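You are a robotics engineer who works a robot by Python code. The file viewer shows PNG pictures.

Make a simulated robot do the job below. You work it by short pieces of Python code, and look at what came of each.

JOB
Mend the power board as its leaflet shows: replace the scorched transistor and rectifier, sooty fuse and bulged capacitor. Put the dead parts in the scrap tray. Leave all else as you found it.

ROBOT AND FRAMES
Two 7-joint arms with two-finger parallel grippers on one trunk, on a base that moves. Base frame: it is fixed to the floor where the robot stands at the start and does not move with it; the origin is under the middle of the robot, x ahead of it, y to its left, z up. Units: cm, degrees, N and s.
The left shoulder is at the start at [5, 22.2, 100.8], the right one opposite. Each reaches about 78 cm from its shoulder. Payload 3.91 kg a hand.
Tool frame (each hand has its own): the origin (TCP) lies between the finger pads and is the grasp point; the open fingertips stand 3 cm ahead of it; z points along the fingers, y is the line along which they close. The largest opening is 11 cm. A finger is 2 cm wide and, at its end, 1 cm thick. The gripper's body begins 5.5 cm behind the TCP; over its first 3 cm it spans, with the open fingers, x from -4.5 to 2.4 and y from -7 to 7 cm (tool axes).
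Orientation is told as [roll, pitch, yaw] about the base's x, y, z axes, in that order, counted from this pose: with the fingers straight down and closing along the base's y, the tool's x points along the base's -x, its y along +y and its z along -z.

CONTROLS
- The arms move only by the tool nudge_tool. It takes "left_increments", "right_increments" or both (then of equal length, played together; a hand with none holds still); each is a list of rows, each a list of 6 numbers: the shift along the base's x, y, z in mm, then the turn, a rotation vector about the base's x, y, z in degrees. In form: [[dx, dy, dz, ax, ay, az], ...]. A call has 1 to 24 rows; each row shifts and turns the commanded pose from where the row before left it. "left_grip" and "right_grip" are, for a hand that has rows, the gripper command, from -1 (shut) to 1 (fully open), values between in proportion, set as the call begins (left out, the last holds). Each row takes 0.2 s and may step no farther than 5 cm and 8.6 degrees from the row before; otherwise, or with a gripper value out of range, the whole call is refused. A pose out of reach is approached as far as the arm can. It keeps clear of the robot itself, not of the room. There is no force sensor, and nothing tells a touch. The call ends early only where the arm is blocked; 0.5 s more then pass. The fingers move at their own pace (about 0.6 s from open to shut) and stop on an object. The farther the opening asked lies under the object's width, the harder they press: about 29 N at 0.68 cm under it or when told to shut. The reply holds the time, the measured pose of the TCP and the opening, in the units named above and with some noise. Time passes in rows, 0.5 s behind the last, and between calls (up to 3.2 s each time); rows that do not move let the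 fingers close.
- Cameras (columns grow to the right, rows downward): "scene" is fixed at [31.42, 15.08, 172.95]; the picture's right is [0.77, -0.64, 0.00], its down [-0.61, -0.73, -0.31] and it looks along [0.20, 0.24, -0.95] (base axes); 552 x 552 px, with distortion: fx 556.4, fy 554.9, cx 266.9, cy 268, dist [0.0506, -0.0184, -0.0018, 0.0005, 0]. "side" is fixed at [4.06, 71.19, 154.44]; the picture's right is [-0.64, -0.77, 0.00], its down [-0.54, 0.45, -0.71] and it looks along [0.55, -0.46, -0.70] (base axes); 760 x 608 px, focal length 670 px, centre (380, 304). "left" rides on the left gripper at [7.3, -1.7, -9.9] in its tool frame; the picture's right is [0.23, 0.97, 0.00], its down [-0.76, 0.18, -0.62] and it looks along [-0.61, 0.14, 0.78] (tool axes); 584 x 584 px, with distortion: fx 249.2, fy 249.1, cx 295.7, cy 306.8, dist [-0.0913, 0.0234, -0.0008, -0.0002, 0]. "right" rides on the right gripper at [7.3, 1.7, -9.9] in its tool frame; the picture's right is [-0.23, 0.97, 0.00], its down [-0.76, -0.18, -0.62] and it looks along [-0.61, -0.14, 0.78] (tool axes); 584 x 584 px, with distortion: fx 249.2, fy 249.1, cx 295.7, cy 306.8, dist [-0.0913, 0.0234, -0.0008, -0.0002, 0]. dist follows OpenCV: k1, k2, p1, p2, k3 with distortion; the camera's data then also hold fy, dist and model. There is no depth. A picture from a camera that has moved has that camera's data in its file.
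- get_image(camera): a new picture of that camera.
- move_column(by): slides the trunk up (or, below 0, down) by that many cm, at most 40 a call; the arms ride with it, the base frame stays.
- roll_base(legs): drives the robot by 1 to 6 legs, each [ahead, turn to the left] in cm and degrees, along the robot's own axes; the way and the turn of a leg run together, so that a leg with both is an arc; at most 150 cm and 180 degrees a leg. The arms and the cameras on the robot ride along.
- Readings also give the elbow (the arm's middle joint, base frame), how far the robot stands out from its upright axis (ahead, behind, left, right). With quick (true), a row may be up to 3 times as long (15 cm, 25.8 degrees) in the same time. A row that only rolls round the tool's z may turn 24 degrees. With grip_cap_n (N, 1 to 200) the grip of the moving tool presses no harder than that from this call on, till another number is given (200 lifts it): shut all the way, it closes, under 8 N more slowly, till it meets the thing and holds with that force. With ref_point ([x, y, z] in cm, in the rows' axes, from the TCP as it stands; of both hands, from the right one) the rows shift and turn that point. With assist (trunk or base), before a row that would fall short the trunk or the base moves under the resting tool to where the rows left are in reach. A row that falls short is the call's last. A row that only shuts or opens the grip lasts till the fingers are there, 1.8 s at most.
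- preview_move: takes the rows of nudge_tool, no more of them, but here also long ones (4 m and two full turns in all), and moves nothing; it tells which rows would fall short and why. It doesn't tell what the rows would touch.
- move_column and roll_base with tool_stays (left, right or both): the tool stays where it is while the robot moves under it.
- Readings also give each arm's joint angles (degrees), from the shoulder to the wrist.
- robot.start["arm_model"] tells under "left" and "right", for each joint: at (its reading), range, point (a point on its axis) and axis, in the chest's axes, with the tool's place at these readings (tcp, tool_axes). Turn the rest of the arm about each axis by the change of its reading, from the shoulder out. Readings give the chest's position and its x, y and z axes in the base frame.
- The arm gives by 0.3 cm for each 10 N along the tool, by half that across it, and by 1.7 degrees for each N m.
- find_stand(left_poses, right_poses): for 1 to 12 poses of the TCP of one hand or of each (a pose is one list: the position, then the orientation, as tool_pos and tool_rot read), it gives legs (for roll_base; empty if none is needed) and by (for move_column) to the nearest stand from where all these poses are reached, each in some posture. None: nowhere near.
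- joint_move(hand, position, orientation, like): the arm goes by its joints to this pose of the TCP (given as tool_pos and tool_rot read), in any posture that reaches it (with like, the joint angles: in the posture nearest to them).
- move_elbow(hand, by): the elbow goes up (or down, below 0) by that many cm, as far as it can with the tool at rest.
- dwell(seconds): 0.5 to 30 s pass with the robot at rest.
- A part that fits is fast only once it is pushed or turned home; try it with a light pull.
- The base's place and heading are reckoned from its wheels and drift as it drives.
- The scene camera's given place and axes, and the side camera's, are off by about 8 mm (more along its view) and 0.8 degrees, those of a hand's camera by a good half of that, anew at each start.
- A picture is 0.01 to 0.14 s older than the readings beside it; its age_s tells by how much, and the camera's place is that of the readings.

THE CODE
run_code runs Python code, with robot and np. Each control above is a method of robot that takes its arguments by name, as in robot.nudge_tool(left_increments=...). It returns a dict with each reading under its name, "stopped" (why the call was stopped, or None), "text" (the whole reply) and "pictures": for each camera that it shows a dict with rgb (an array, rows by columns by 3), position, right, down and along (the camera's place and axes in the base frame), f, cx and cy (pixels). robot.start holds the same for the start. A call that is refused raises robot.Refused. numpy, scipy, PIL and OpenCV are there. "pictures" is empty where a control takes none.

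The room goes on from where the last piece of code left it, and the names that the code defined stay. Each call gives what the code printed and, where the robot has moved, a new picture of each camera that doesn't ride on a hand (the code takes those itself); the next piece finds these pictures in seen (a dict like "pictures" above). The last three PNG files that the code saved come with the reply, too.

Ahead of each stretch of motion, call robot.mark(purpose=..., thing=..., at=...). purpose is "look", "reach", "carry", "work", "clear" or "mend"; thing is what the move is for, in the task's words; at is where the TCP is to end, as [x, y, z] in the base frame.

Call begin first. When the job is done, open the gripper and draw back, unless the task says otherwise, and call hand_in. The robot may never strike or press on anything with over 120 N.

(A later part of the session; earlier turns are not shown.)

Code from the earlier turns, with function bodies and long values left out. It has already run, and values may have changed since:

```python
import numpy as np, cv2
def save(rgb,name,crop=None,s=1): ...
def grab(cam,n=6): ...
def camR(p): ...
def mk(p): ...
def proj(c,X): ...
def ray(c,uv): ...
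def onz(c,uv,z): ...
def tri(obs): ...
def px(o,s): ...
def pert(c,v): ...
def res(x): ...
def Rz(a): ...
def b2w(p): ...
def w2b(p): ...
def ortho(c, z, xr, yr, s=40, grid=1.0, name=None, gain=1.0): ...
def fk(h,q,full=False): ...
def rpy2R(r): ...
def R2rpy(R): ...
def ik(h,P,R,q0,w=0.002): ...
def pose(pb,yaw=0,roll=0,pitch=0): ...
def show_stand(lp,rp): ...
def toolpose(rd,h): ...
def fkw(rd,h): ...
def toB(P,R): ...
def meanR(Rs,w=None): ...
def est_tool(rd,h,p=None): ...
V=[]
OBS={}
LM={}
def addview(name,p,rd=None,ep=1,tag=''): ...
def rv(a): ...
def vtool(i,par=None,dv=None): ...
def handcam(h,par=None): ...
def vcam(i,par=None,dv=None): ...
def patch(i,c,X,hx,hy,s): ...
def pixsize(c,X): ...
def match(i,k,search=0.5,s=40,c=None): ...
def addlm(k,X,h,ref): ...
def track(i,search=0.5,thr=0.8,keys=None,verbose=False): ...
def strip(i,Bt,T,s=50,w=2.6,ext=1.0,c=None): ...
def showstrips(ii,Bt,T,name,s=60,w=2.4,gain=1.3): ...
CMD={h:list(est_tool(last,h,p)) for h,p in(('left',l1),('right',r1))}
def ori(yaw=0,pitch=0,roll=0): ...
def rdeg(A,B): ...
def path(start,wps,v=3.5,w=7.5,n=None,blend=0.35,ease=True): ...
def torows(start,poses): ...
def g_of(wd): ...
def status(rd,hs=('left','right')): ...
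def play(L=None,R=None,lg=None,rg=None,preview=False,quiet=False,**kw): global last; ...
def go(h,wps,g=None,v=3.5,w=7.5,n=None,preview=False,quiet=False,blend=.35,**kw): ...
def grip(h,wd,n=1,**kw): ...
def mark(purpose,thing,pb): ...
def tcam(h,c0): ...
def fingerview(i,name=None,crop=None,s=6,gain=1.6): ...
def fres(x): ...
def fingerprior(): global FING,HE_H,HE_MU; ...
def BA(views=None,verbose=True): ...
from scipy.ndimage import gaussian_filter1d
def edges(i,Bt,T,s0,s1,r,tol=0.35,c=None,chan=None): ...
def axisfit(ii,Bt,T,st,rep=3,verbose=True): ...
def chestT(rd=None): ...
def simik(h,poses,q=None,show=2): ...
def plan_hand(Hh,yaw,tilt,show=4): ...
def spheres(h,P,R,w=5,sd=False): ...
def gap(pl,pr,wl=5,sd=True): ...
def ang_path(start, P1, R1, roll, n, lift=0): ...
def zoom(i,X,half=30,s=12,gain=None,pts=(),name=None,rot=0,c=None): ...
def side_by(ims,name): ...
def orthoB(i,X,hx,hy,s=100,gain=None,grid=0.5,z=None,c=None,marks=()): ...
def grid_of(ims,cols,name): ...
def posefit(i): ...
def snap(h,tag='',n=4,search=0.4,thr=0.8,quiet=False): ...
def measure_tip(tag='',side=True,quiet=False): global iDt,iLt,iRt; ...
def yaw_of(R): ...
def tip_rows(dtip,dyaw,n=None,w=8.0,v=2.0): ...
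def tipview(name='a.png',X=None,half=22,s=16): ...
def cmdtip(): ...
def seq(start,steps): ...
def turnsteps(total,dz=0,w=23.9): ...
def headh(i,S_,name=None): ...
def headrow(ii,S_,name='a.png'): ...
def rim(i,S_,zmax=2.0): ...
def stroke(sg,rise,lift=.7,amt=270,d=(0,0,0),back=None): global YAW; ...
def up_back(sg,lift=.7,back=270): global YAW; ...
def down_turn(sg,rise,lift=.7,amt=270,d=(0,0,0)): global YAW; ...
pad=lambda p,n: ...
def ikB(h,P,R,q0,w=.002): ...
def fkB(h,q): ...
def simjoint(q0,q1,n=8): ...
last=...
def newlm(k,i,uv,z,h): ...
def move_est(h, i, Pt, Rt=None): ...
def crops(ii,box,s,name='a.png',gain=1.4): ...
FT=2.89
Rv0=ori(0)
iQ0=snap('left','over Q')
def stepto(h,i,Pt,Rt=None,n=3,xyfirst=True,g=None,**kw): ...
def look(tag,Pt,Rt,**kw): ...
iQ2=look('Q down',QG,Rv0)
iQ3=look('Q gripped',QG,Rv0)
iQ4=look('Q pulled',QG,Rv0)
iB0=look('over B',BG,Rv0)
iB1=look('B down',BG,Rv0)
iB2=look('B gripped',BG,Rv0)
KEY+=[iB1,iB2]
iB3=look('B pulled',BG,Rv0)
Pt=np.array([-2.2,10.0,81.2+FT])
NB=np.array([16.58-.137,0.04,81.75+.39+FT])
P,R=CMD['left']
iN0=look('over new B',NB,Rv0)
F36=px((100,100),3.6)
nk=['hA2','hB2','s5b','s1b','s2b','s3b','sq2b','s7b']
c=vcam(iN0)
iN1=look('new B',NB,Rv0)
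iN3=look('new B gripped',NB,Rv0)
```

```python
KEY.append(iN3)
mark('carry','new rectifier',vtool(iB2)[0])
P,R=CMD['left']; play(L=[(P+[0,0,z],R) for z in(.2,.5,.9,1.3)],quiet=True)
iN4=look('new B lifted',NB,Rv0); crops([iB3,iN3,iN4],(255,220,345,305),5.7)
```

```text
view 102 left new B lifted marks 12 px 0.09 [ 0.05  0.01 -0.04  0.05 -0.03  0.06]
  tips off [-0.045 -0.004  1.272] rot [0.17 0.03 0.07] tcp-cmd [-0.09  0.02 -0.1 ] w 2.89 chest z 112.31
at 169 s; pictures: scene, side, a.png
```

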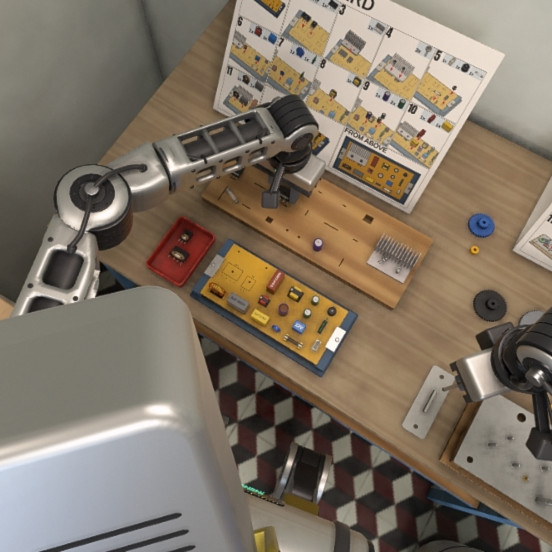

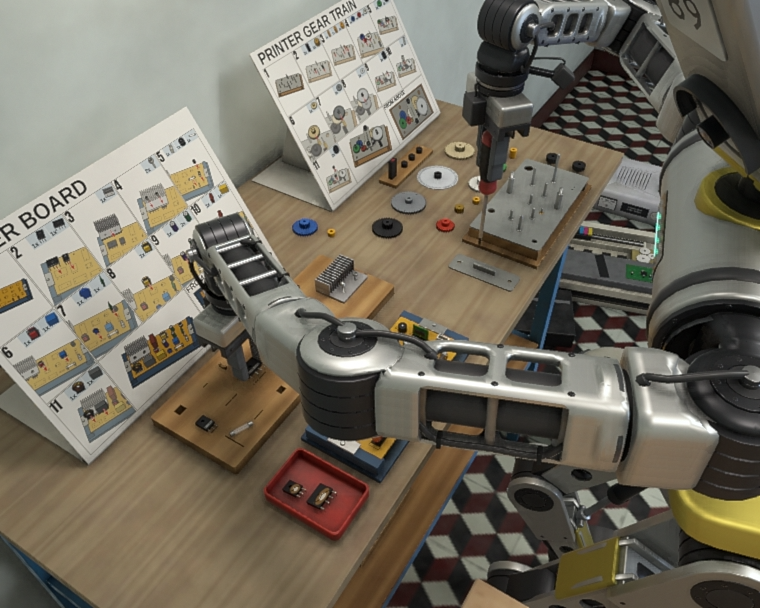

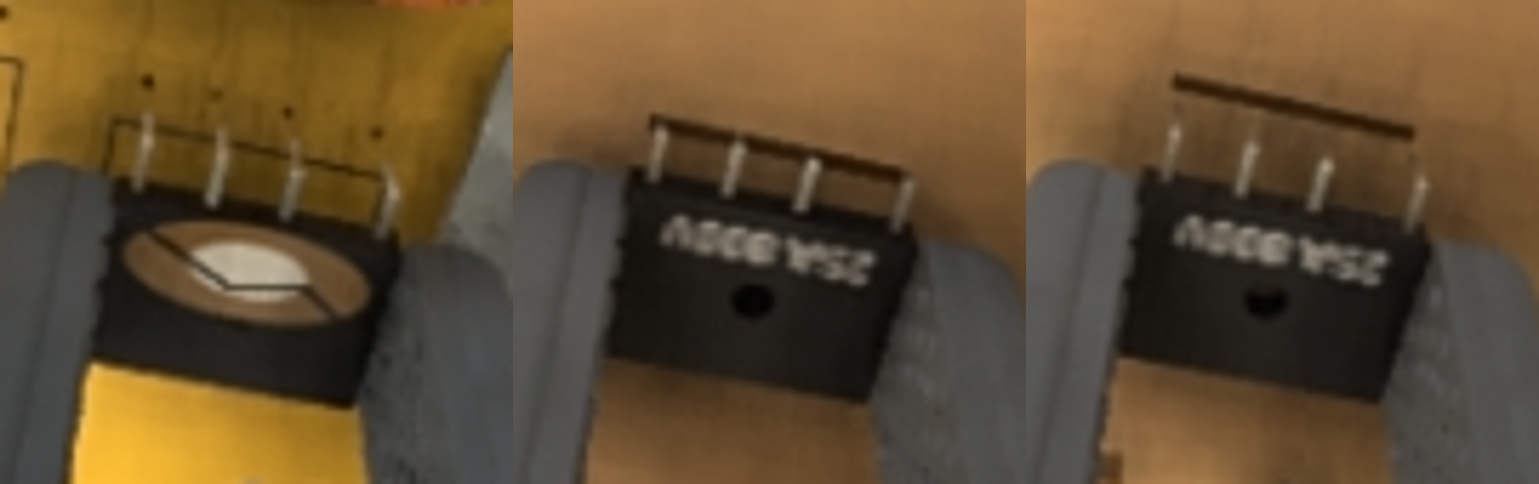

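```python
def samp(i,xs,ys,z,c=None):
    c=c or vcam(i); Xg,Yg=np.meshgrid(xs,ys,indexing='ij'); uv=proj(c,np.stack([Xg.ravel(),Yg.ravel(),np.full(Xg.size,z)],1)).reshape(*Xg.shape,2).astype(np.float32)
    return cv2.remap(np.asarray(V[i]['c0']['rgb'],np.float32),uv[...,0],uv[...,1],cv2.INTER_CUBIC)
def partfeat(i,hole,zs,legs,xleg,rear,H,c=None,wy=1.0):
    # legs' y (blue channel ridges), legs' root x, rear edge x and its slope
    out={}; ys=hole[1]+np.arange(-1.8,1.8,.005); xs=hole[0]+np.arange(xleg[0],xleg[1],.02)
    pr=samp(i,xs,ys,zs+.28,c)[...,2].mean(0); ly=[]
    for l in legs:
        m=np.abs(ys-hole[1]-l)<.2; w=np.clip(pr[m]-(pr[m].min()+pr[m].max())/2,0,None); ly.append((ys[m]*w).sum()/w.sum())
    out['y']=np.mean(np.array(ly)-legs); xr=[]
    for l in ly:
        xs=hole[0]+np.arange(xleg[1]-.05,xleg[1]+.4,.005); p=samp(i,xs,l+np.arange(-.03,.031,.01),zs+.28,c)[...,2].mean(1); g=gaussian_filter1d(p,4,order=1); xr.append(xs[g.argmin()])
    out['root']=np.mean(xr); e=[]; yy=np.array([-.6,0,.6])*wy
    for y in yy:
        xs=hole[0]+rear+np.arange(-.3,.3,.005); p=samp(i,xs,hole[1]+y+np.arange(-.3,.3,.02)*wy,zs+H,c)[...,0].mean(1); g=gaussian_filter1d(p,5,order=1); e.append(xs[g.argmax()])
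    out['rear']=np.mean(e); out['yaw']=-np.degrees(np.polyfit(yy,e,1)[0]); return {k:round(float(v),3) for k,v in out.items()}
LB_=np.array([1.25,.25,-.5,-1.25])
fo=partfeat(iB2,[-.44,.02],82.62,LB_,(-1.38,-1.15),1.0,.46); fn=partfeat(iN3,[16.57,.06],81.755,LB_,(-1.38,-1.15),1.0,.46); print(fo,fn)
fo2=partfeat(iB3,[-.44,.02],82.62,LB_,(-1.38,-1.15),1.0,.46,c=vcam(iB2)); fn2=partfeat(iN4,[16.57,.06],81.755,LB_,(-1.38,-1.15),1.0,.46,c=vcam(iN3)); print(fo2,fn2)
print(partfeat(iB0,[-.44,.02],82.62,LB_,(-1.38,-1.15),1.0,.46),partfeat(iB1,[-.44,.02],82.62,LB_,(-1.38,-1.15),1.0,.46))
print(vtool(iB2)[0],vtool(iN3)[0])
side_by([orthoB(iB3,np.array([-1.9,0,82.62]),.6,2,180,grid=.25),orthoB(iN4,np.array([15.1,0.05,81.755]),.6,2,180,grid=.25)],'a.png')
```

```text
{'y': 0.054, 'root': -1.431, 'rear': 0.582, 'yaw': 1.194} {'y': 0.064, 'root': 15.557, 'rear': 17.588, 'yaw': 1.194}
{'y': 0.056, 'root': -1.428, 'rear': 0.58, 'yaw': 0.955} {'y': 0.065, 'root': 15.559, 'rear': 17.587, 'yaw': 0.955}
{'y': 0.051, 'root': -1.454, 'rear': 0.56, 'yaw': 0.477} {'y': 0.052, 'root': -1.453, 'rear': 0.557, 'yaw': 0.955}
[-0.5781504   0.06707893 85.881117  ] [16.46852437  0.07657961 85.0909558 ]
at 169 s; pictures: a.png
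```

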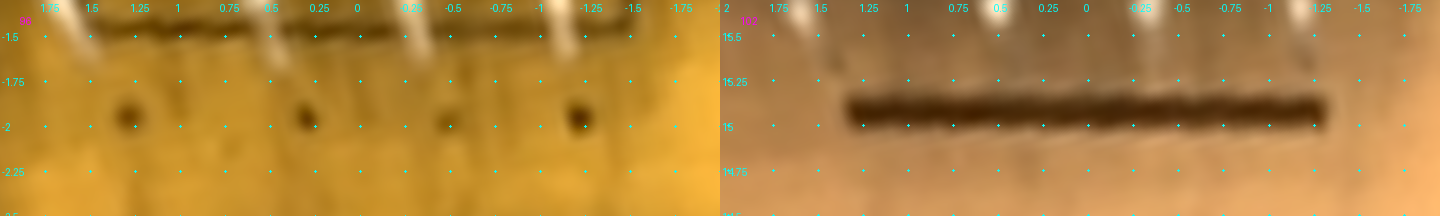

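```python
PN,RN=vtool(iN3); BT=PN+[-17.02,-.019,.865]; BR=RN.copy()
P,R=CMD['left']
go('left',[(P+[-2,0,1.3],Rv0),(BT+[1.5,0,2.2],Rv0),(BT+[.03,0,1.35],Rv0)],v=2.8,quiet=True)
i=look('B hover',BT,BR)
def tipsoff(i,Pt,Rt):
    P,R=vtool(i); return (P+R@[0,0,FT])-(Pt+Rt@[0,0,FT])
def servo_step(i,Pt,Rt,z,gain=1.0,n=2,rot=0.0):
    e=tipsoff(i,Pt,Rt); P,R=CMD['left']; d=np.array([-gain*e[0],-gain*e[1],z-e[2]]); dr=rv(rot*rdeg(vtool(i)[1],Rt)); R2=dr@R; Pe=P+R@[0,0,FT]+d-R2@[0,0,FT]
    play(L=[(P+(Pe-P)*[1,1,k/n],R2) for k in range(1,n+1)],quiet=True)
servo_step(i,BT,BR,.95,gain=.4); i=look('B hover',BT,BR)
servo_step(i,BT,BR,.62,gain=.8); i=look('B hover',BT,BR); crops([i],(255,215,345,305),11)
```

```text
view 103 left B hover marks 18 px 0.11 [-0.07 -0.01 -0.05 -0.    0.01  0.  ]
  tips off [-0.052 -0.099  1.303] rot [ 0.06  0.07 -0.01] tcp-cmd [-0.08 -0.1  -0.05] w 2.89 chest z 112.65
view 104 left B hover marks 18 px 0.13 [-0.04  0.01  0.01  0.04 -0.    0.07]
  tips off [ 0.006 -0.003  0.959] rot [0.04 0.09 0.03] tcp-cmd [-0.04 -0.04 -0.04] w 2.89 chest z 112.64
view 105 left B hover marks 18 px 0.11 [-0.04 -0.07  0.01  0.01 -0.01  0.06]
  tips off [0.014 0.03  0.596] rot [0.04 0.05 0.01] tcp-cmd [-0.03 -0.01 -0.06] w 2.89 chest z 112.64
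at 173 s; pictures: scene, side, a.png
```

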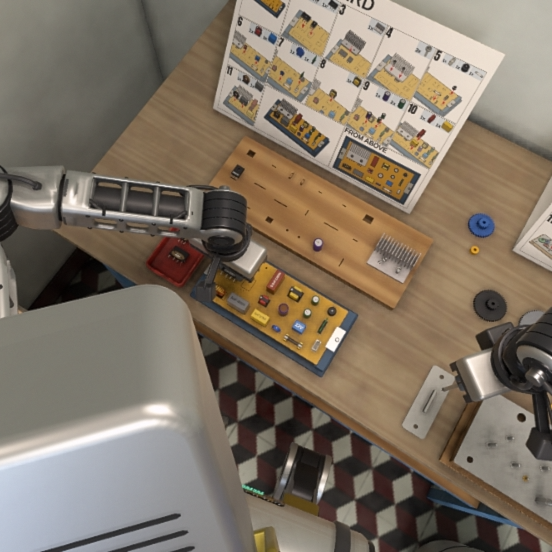

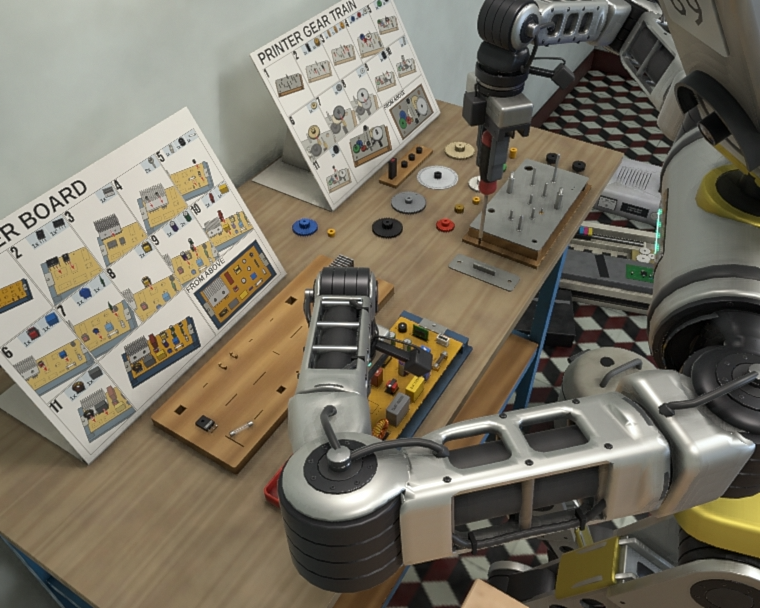

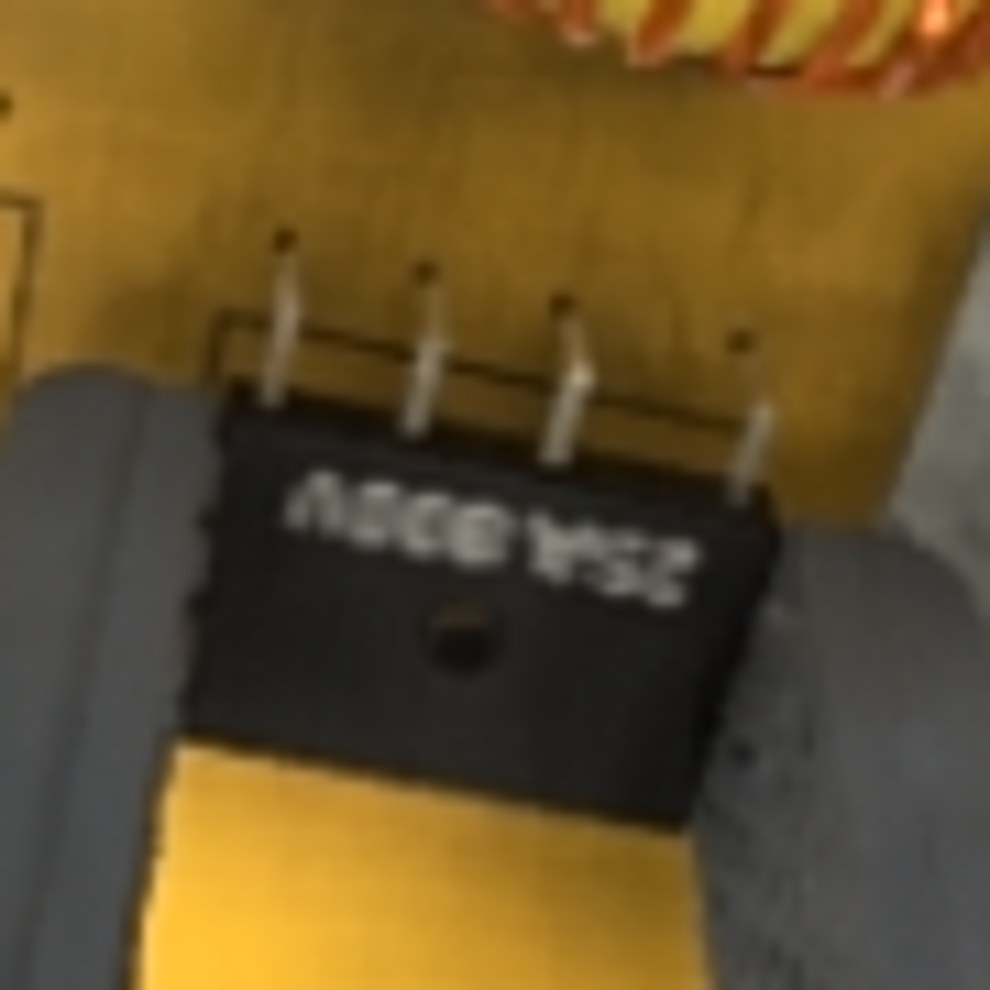

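```python
i0=i
servo_step(i,BT,BR,.3,gain=1.2,n=3); i=look('B entering',BT,BR); crops([i0,i],(255,215,345,305),8)
```

```text
view 106 left B entering marks 17 px 0.09 [-0.04 -0.05 -0.04  0.05  0.01  0.04]
  tips off [0.002 0.013 0.278] rot [0.05 0.04 0.02] tcp-cmd [-0.02  0.   -0.08] w 2.89 chest z 112.64
at 173 s; pictures: scene, side, a.png
```

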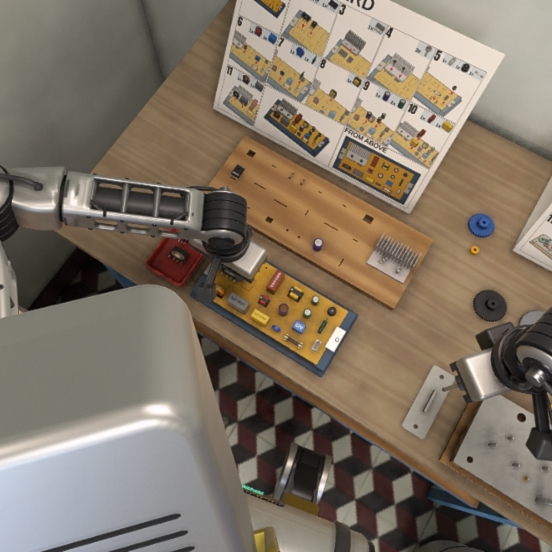

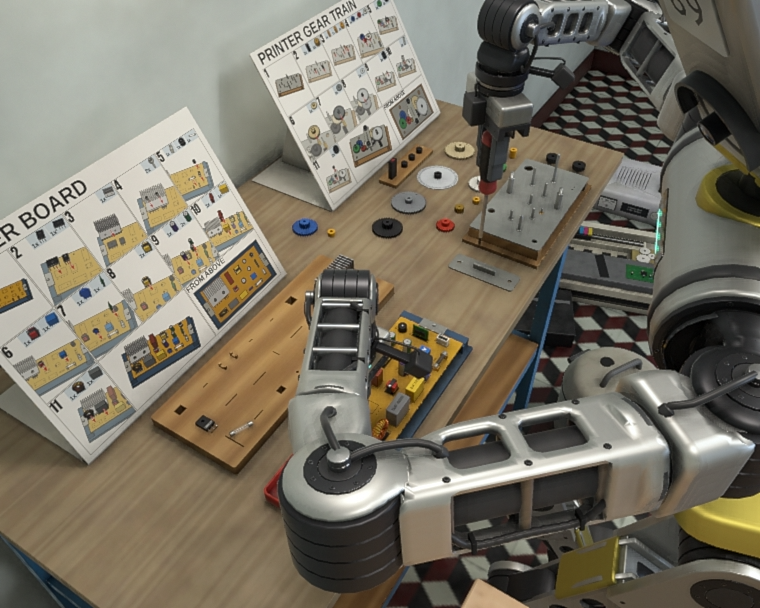

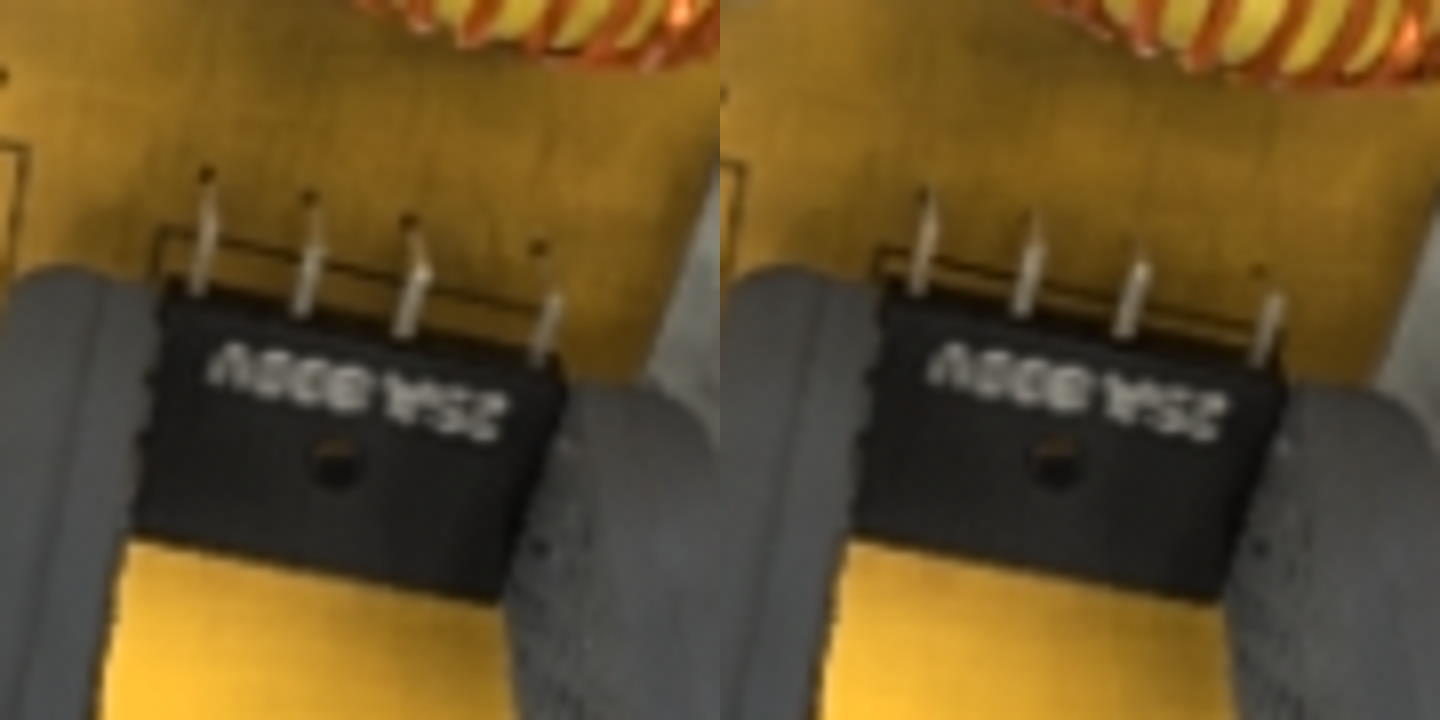

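```python
mark('work','new rectifier',BT)
servo_step(i,BT,BR,-.25,gain=.5,n=4); i=look('B pushed',BT,BR); iBp=i
print(partfeat(i,[-.44,.02],82.62,LB_,(-1.38,-1.15),1.0,.46)); crops([iB2,i],(255,215,345,305),8)
```

```text
view 107 left B pushed marks 18 px 0.07 [-0.05 -0.07  0.02  0.02 -0.01  0.06]
  tips off [ 0.017  0.006 -0.044] rot [0.14 0.03 0.02] tcp-cmd [-0.01 -0.    0.12] w 2.89 chest z 112.65
{'y': 0.052, 'root': -1.464, 'rear': 0.56, 'yaw': 0.716}
at 174 s; pictures: scene, side, a.png
```

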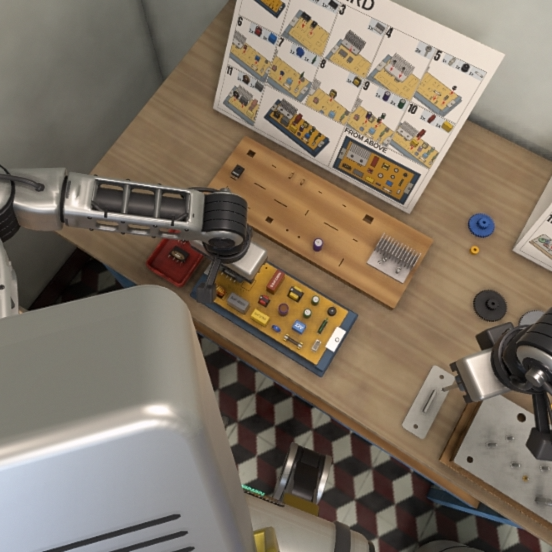

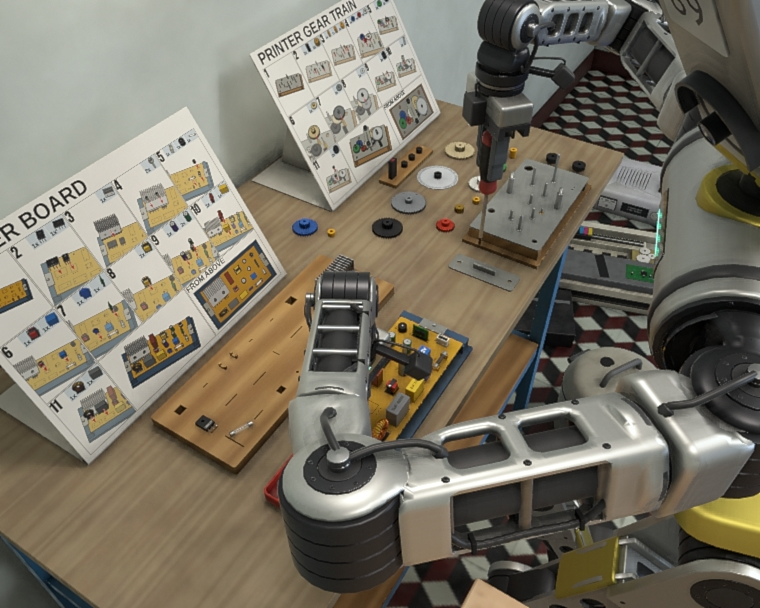

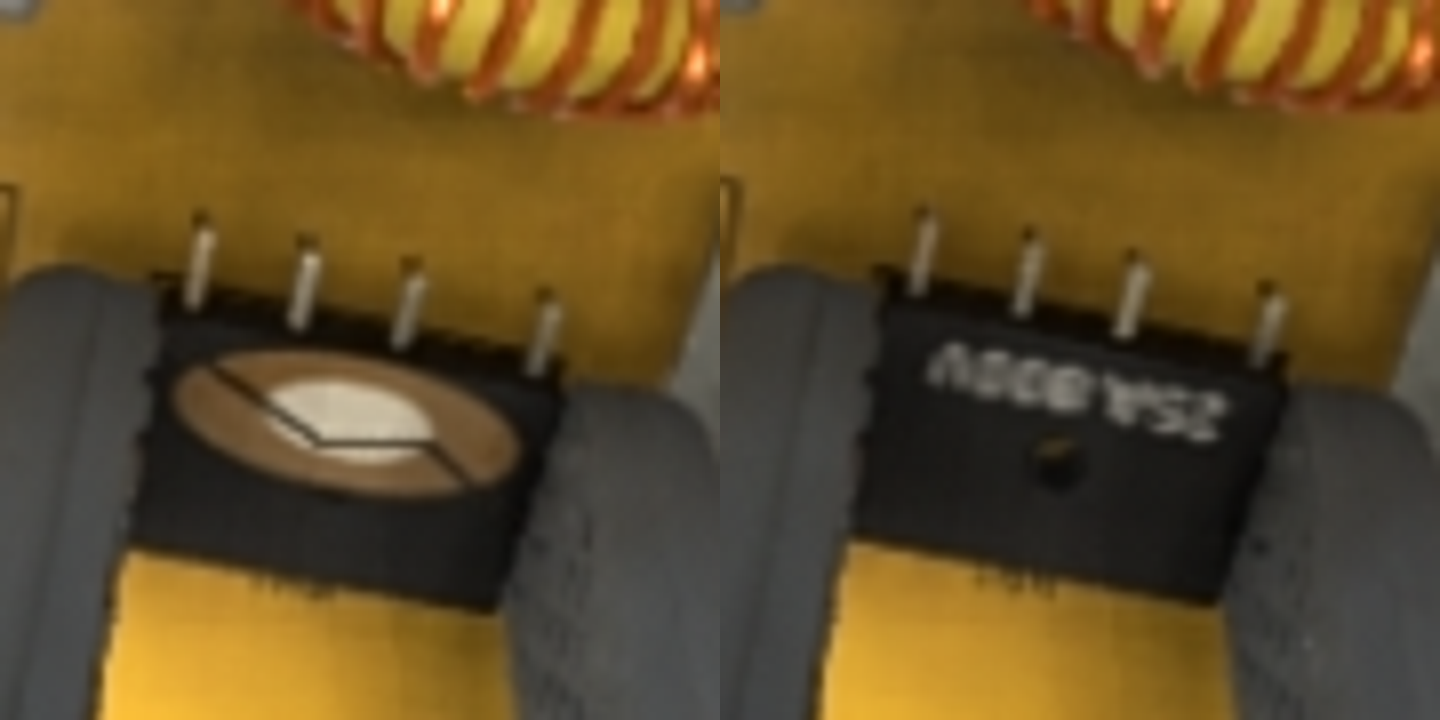

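```python
P,R=CMD['left']; PB_push=P.copy()
play(L=[(P+[0,0,.2],R),(P+[0,0,.36],R)],quiet=True); i=look('B pull test',BT,BR)
print(partfeat(i,[-.44,.02],82.62,LB_,(-1.38,-1.15),1.0,.46)); crops([iBp,i],(255,215,345,305),8)
```

```text
view 108 left B pull test marks 17 px 0.11 [-0.05 -0.01 -0.07  0.03  0.01  0.05]
  tips off [ 0.02  -0.003  0.093] rot [0.04 0.05 0.  ] tcp-cmd [-0.  -0.  -0.1] w 2.89 chest z 112.64
{'y': 0.059, 'root': -1.395, 'rear': 0.663, 'yaw': 0.716}
at 175 s; pictures: scene, side, a.png
```

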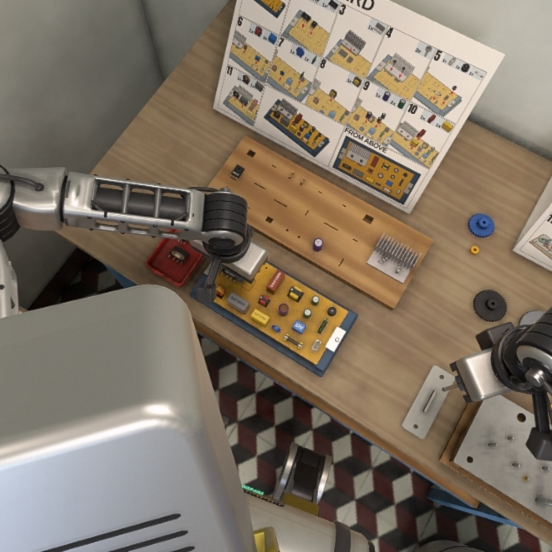

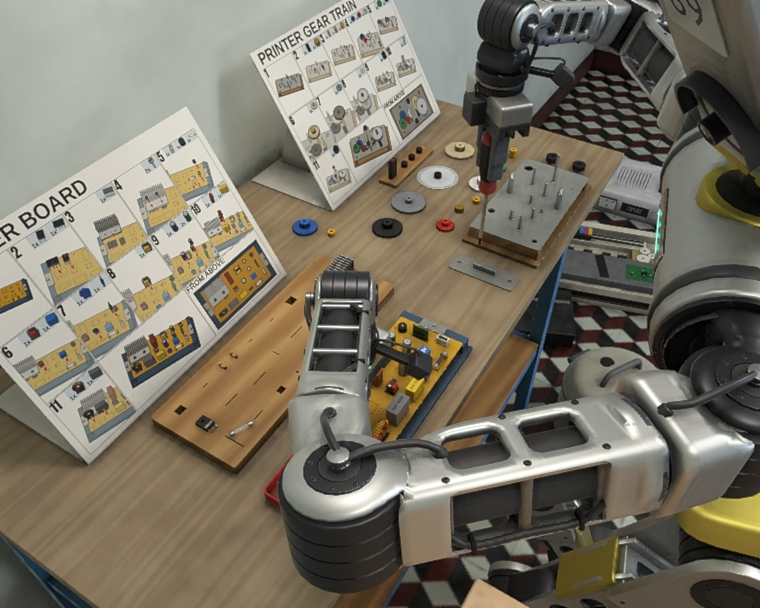

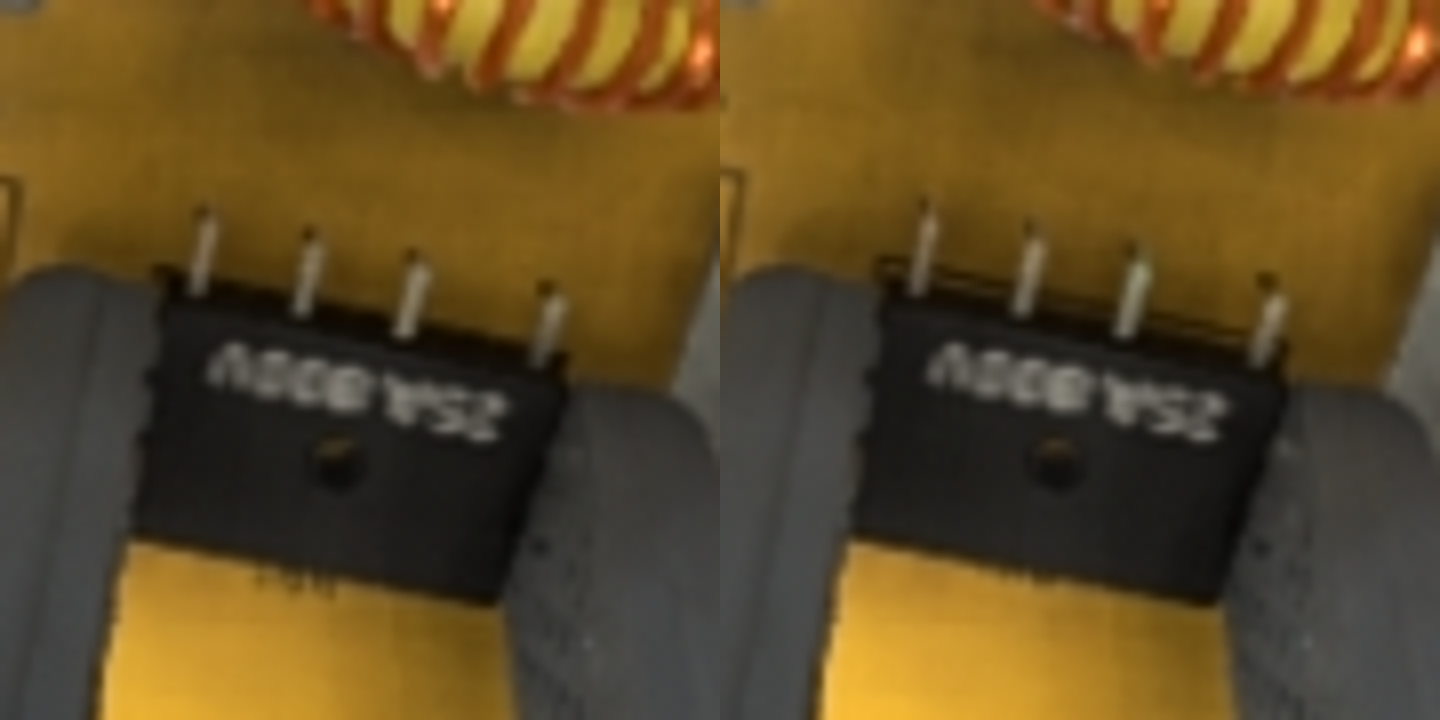

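```python
P,R=CMD['left']
play(L=[(PB_push+[0,0,z],R) for z in(.15,0,-.12)],quiet=True); i=look('B pushed again',BT,BR)
print(partfeat(i,[-.44,.02],82.62,LB_,(-1.38,-1.15),1.0,.46))
mark('clear','new rectifier',BT+[0,0,2])
P,R=CMD['left']
play(L=[(P+[0,0,.12],R),(P+[0,0,.25],R)],quiet=True)
grip('left',3.4,quiet=True)
P,R=CMD['left']; go('left',[(P+[0,0,1.3],R)],v=.9,quiet=True)
iB5=look('B left',BT,BR); print(partfeat(iB5,[-.44,.02],82.62,LB_,(-1.38,-1.15),1.0,.46)); crops([iB0,iB5],(245,200,365,310),6)
```

```text
view 109 left B pushed again marks 18 px 0.07 [-0.04 -0.01 -0.07  0.04 -0.01  0.09]
  tips off [ 0.025  0.001 -0.057] rot [0.12 0.05 0.03] tcp-cmd [ 0.   -0.    0.23] w 2.89 chest z 112.66
{'y': 0.046, 'root': -1.461, 'rear': 0.563, 'yaw': 0.716}
view 110 left B left marks 17 px 0.12 [-0.02  0.05  0.03  0.03 -0.02  0.05]
  tips off [-0.06  -0.048  1.172] rot [ 0.09  0.02 -0.03] tcp-cmd [-0.09 -0.05 -0.09] w 3.4 chest z 112.71
{'y': 0.04, 'root': -1.451, 'rear': 0.558, 'yaw': 0.239}
at 178 s; pictures: scene, side, a.png
```

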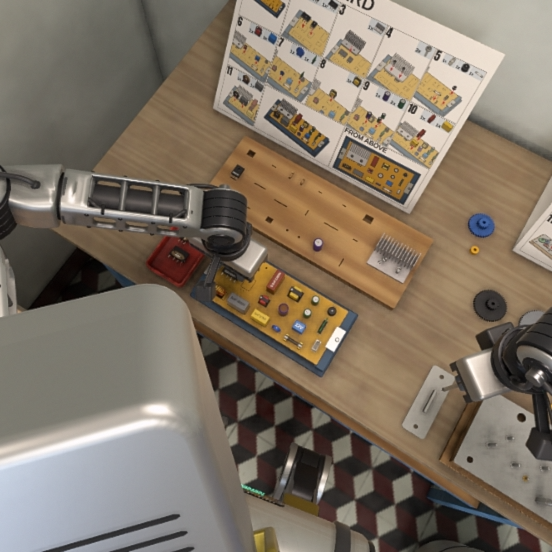

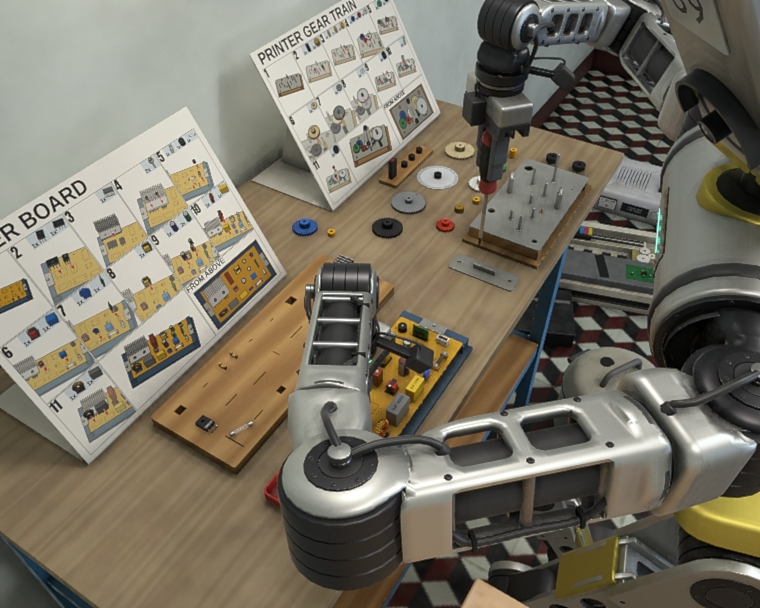

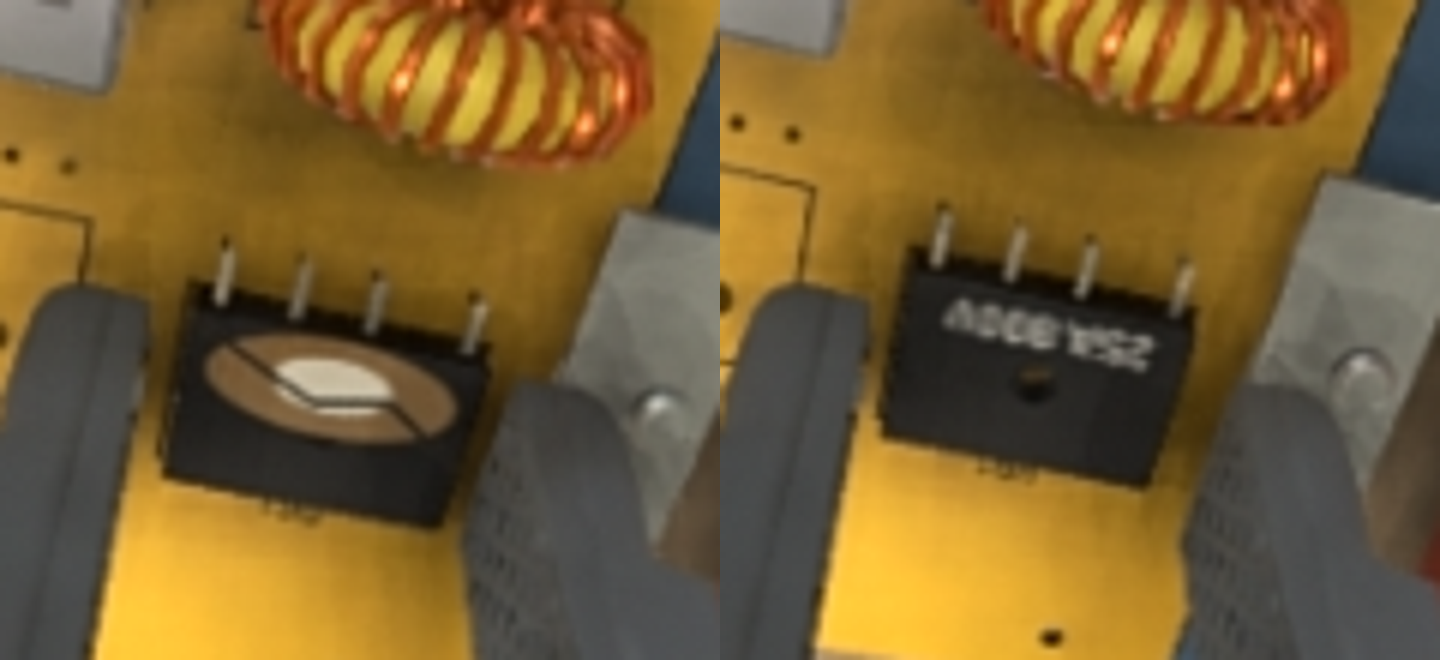

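```python
NQ=np.array([16.57-.40,9.84,81.755+.27+FT])
mark('reach','new transistor',NQ)
P,R=CMD['left']
go('left',[(P+[2,1,.9],Rv0),(NQ+[-2,-1,2.2],Rv0),(NQ+[0.03,0,.9],Rv0)],g=2.1,v=3,quiet=True)
i=look('over new Q',NQ,Rv0); status(last,['left']); crops([i],(100,100,500,400),3.6)
iM0=i
```

```text
view 111 left over new Q marks 8 px 0.18 [-0.03  0.    0.05  0.04  0.02  0.1 ]
  tips off [-0.014 -0.071  0.702] rot [0.17 0.24 0.06] tcp-cmd [-0.03 -0.08 -0.2 ] w 2.09 chest z 112.58
left B [16.18  9.8  85.61] err [-0.02 -0.04 -0.2 ] [ 0.1  0.2 -0.1] w 2.09 q [84.5, 20.8, -96.9, 51.1, 91.5, -80.1, 18.0] elb [-11.  17. 110.]
t 180.0 chest [16.37, 9.95, 112.58] stopped None
at 180 s; pictures: scene, side, a.png
```

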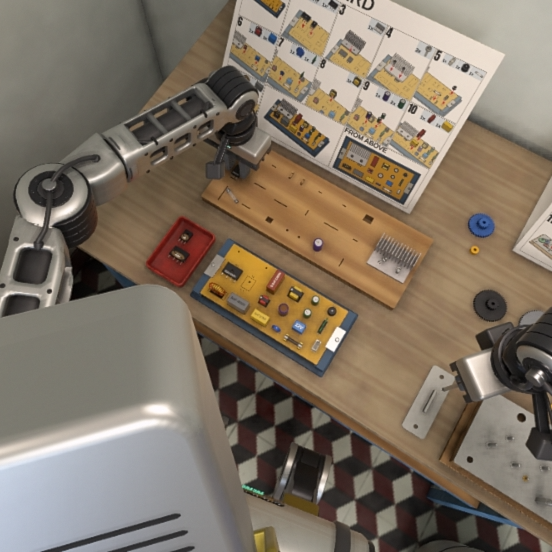

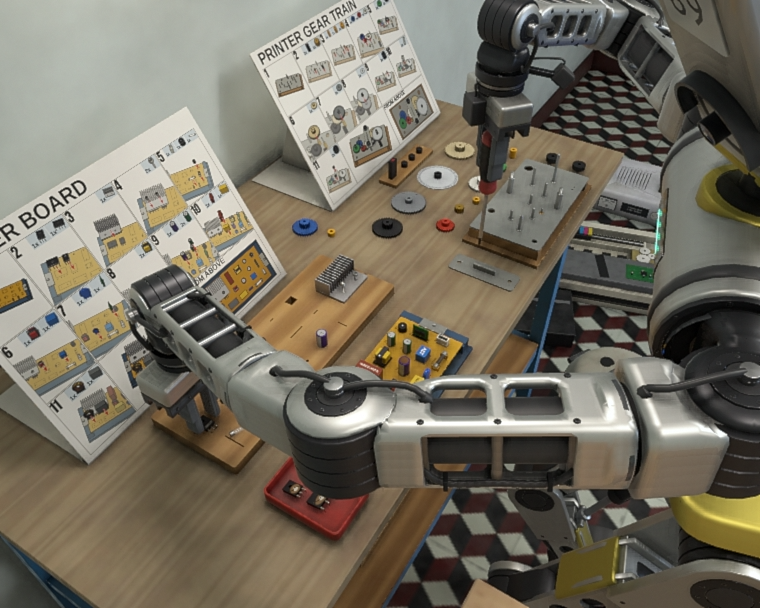

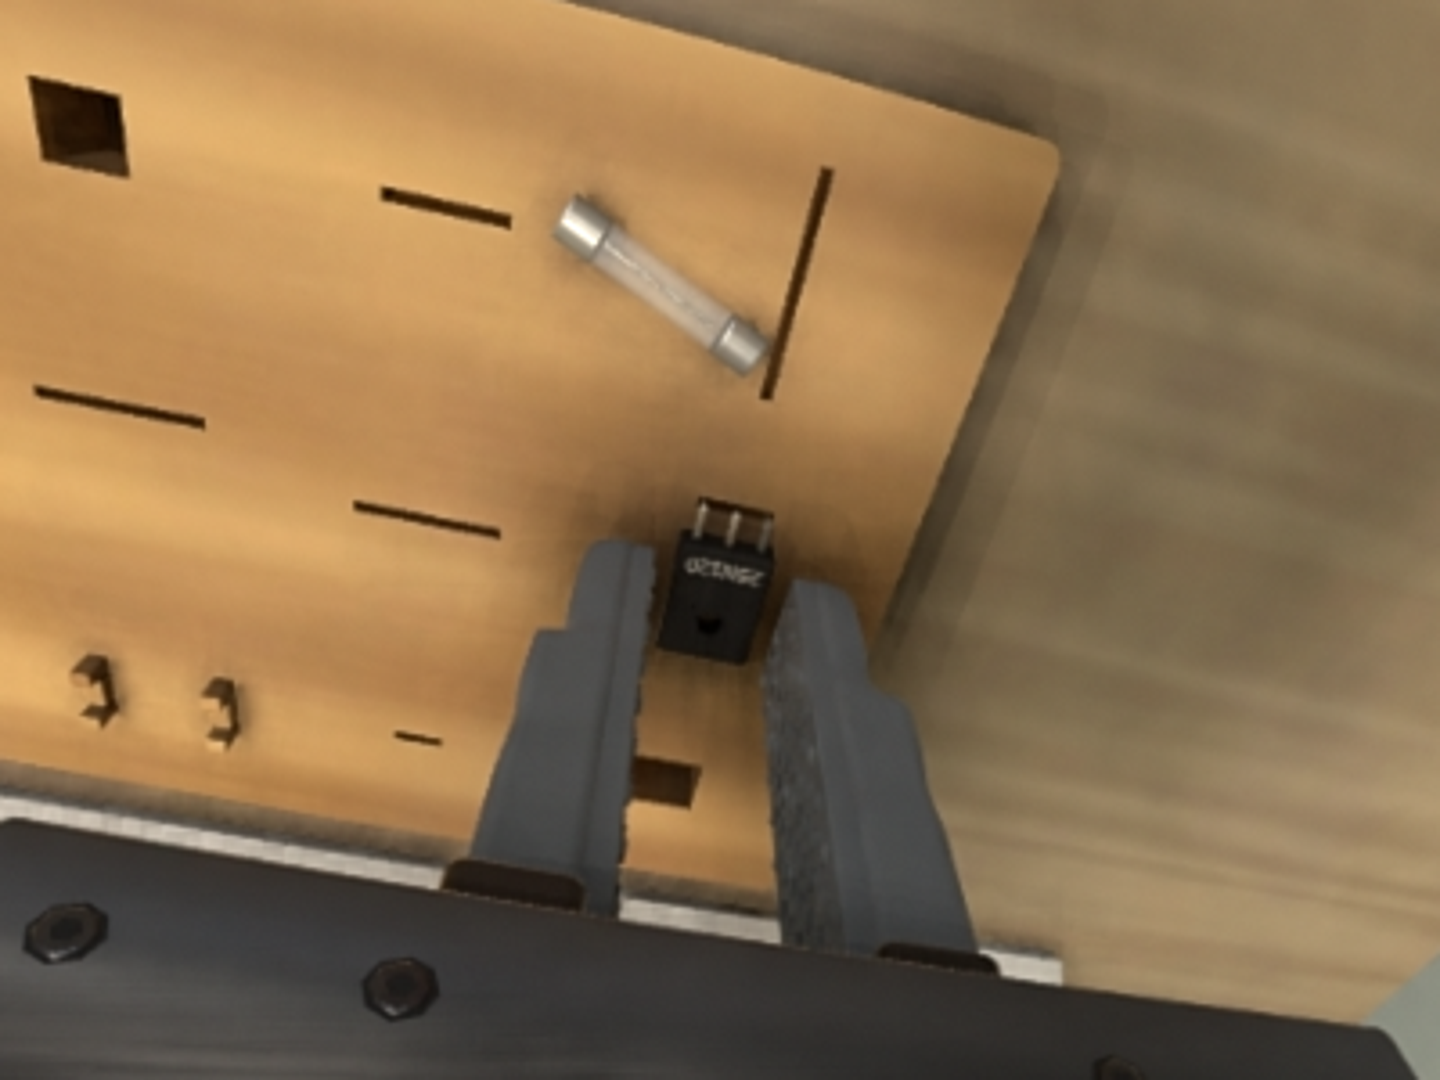

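```python
KEY.append(iM0)
for k,uv,z,h in[('rFL',(1050,148),81.755,(.3,.3)),('s7c',(826,172),81.755,(.25,.25)),('s7d',(767,397),81.755,(.2,.2))]: newlm(k,iM0,F36(*uv),z,h)
servo_step(iM0,NQ,Rv0,-.04,gain=.4,n=3); i=look('new Q',NQ,Rv0)
grip('left',0)
iM1=look('new Q gripped',NQ,Rv0)
mark('carry','new transistor',vtool(iQ3)[0])
P,R=CMD['left']; play(L=[(P+[0,0,z],R) for z in(.2,.5,.9,1.3)],quiet=True)
iM2=look('new Q lifted',NQ,Rv0); crops([iQ4,iM1,iM2],(265,225,335,305),7)
LQ=np.array([.545,0,-.545])
for ii,c,h_,zs in[(iQ0,None,[-.45,-3.39],82.62),(iQ2,None,[-.45,-3.39],82.62),(iQ3,None,[-.45,-3.39],82.62),(iQ4,vcam(iQ3),[-.45,-3.39],82.62),(iM0,None,[16.57,9.84],81.755),(iM1,None,[16.57,9.84],81.755),(iM2,vcam(iM1),[16.57,9.84],81.755)]:
    print(ii,partfeat(ii,h_,zs,LQ,(-1.8,-1.58),.69,.5,c=c,wy=.55))
orthoB(iB0,np.array([-2,-3.39,82.62]),.8,1.2,200,grid=.25).save('b.png')
```

```text
view 112 left new Q marks 10 px 0.11 [ 0.01 -0.04  0.04  0.04  0.01  0.11]
  tips off [-0.024 -0.035  0.016] rot [0.22 0.1  0.09] tcp-cmd [-0.05 -0.07 -0.14] w 2.09 chest z 112.58
left B [16.15  9.89 84.92] err [-0.06  0.02 -0.16] [ 0.2  0.1 -0.1] w 1.49 q [83.8, 20.7, -96.9, 50.8, 91.1, -79.4, 18.0] elb [-11.  16. 109.]
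t 181.4 chest [16.37, 9.95, 112.58] stopped None
view 113 left new Q gripped marks 9 px 0.12 [ 0.01 -0.04  0.03  0.02  0.01  0.11]
  tips off [-0.016 -0.035  0.009] rot [0.2  0.1  0.09] tcp-cmd [-0.05 -0.07 -0.15] w 1.49 chest z 112.58
view 114 left new Q lifted marks 10 px 0.12 [-0.03 -0.   -0.04  0.03  0.07  0.06]
  tips off [-0.018  0.08   1.414] rot [0.25 0.14 0.08] tcp-cmd [-0.05  0.04 -0.04] w 1.49 chest z 112.58
87 {'y': -3.398, 'root': -1.845, 'rear': 0.228, 'yaw': -0.0}
89 {'y': -3.4, 'root': -1.858, 'rear': 0.223, 'yaw': -0.434}
90 {'y': -3.365, 'root': -1.86, 'rear': 0.22, 'yaw': -0.0}
91 {'y': -3.367, 'root': -1.858, 'rear': 0.218, 'yaw': -0.0}
111 {'y': 9.825, 'root': 15.17, 'rear': 17.272, 'yaw': -0.434}
113 {'y': 9.787, 'root': 15.165, 'rear': 17.267, 'yaw': 0.434}
114 {'y': 9.786, 'root': 15.163, 'rear': 17.263, 'yaw': 0.434}
at 183 s; pictures: scene, side, a.png, b.png
```

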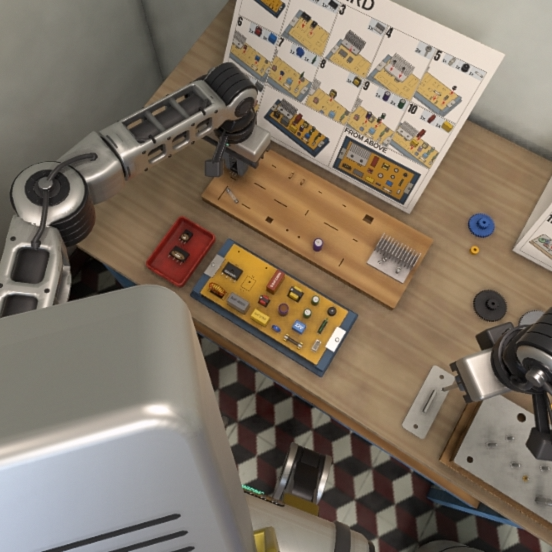

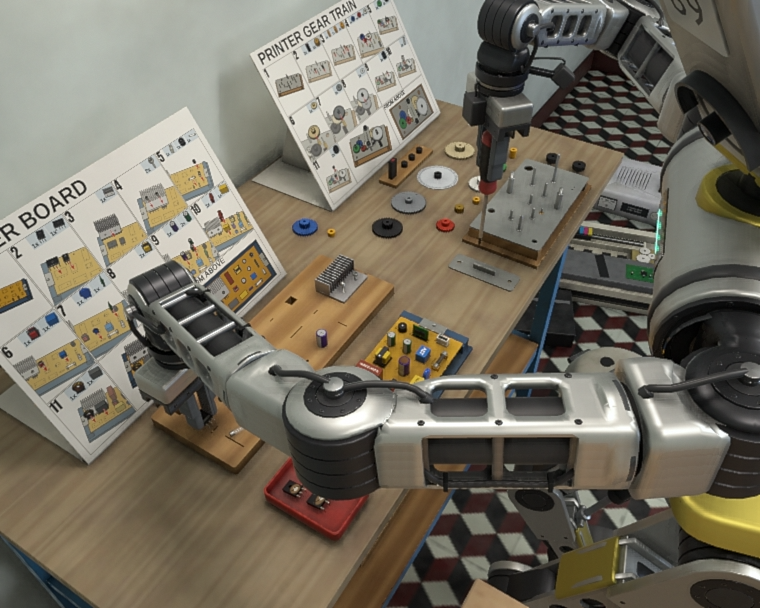

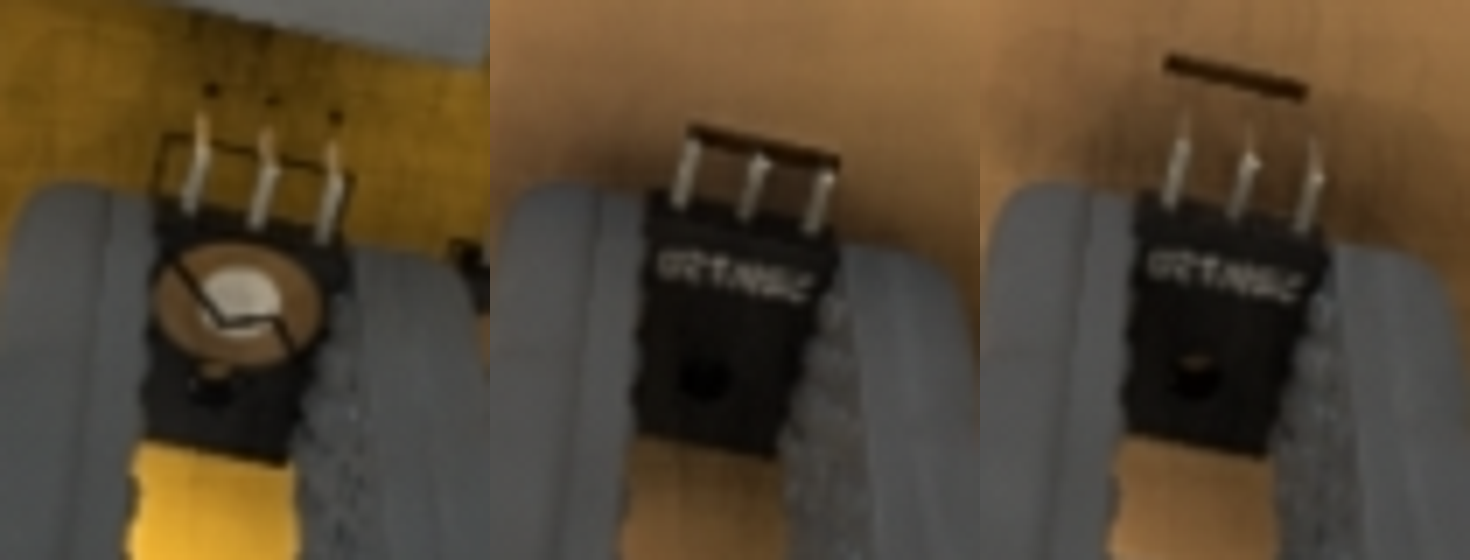

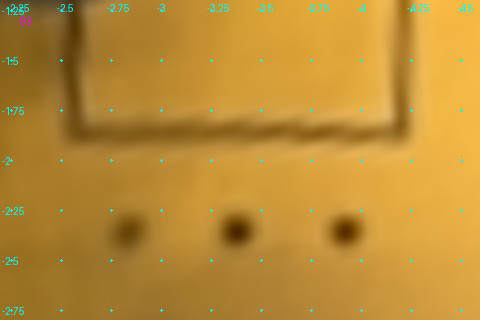

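```python
PN,RN=vtool(iM1); QT=PN+[-17.028,-13.177,.865]; QR=RN.copy(); QR=rv([-.1,-.05,-.09])@QR
P,R=CMD['left']
go('left',[(P+[-1.5,-1,1.4],Rv0),(QT+[1.5,1.2,2.4],Rv0),(QT+[.04,0,1.5],Rv0)],v=2.8,quiet=True)
i=look('Q hover',QT,QR)
servo_step(i,QT,QR,1.0,gain=.4); i=look('Q hover',QT,QR)
servo_step(i,QT,QR,.66,gain=.8); i=look('Q hover',QT,QR); crops([i],(255,215,345,305),11)
```

```text
view 115 left Q hover marks 24 px 0.12 [ 0.02  0.01 -0.02 -0.01 -0.06  0.05]
  tips off [ 0.003 -0.006  1.419] rot [0.08 0.03 0.05] tcp-cmd [-0.04 -0.01 -0.08] w 1.49 chest z 111.35
view 116 left Q hover marks 25 px 0.15 [-0.03  0.02  0.02 -0.01 -0.01  0.05]
  tips off [-0.007 -0.012  0.931] rot [0.11 0.04 0.06] tcp-cmd [-0.04 -0.02 -0.15] w 1.49 chest z 111.35
view 117 left Q hover marks 24 px 0.1 [-0.01  0.03  0.03  0.01 -0.01  0.05]
  tips off [ 0.006 -0.014  0.683] rot [0.09 0.03 0.06] tcp-cmd [-0.04 -0.03 -0.13] w 1.49 chest z 111.35
at 186 s; pictures: scene, side, a.png
```

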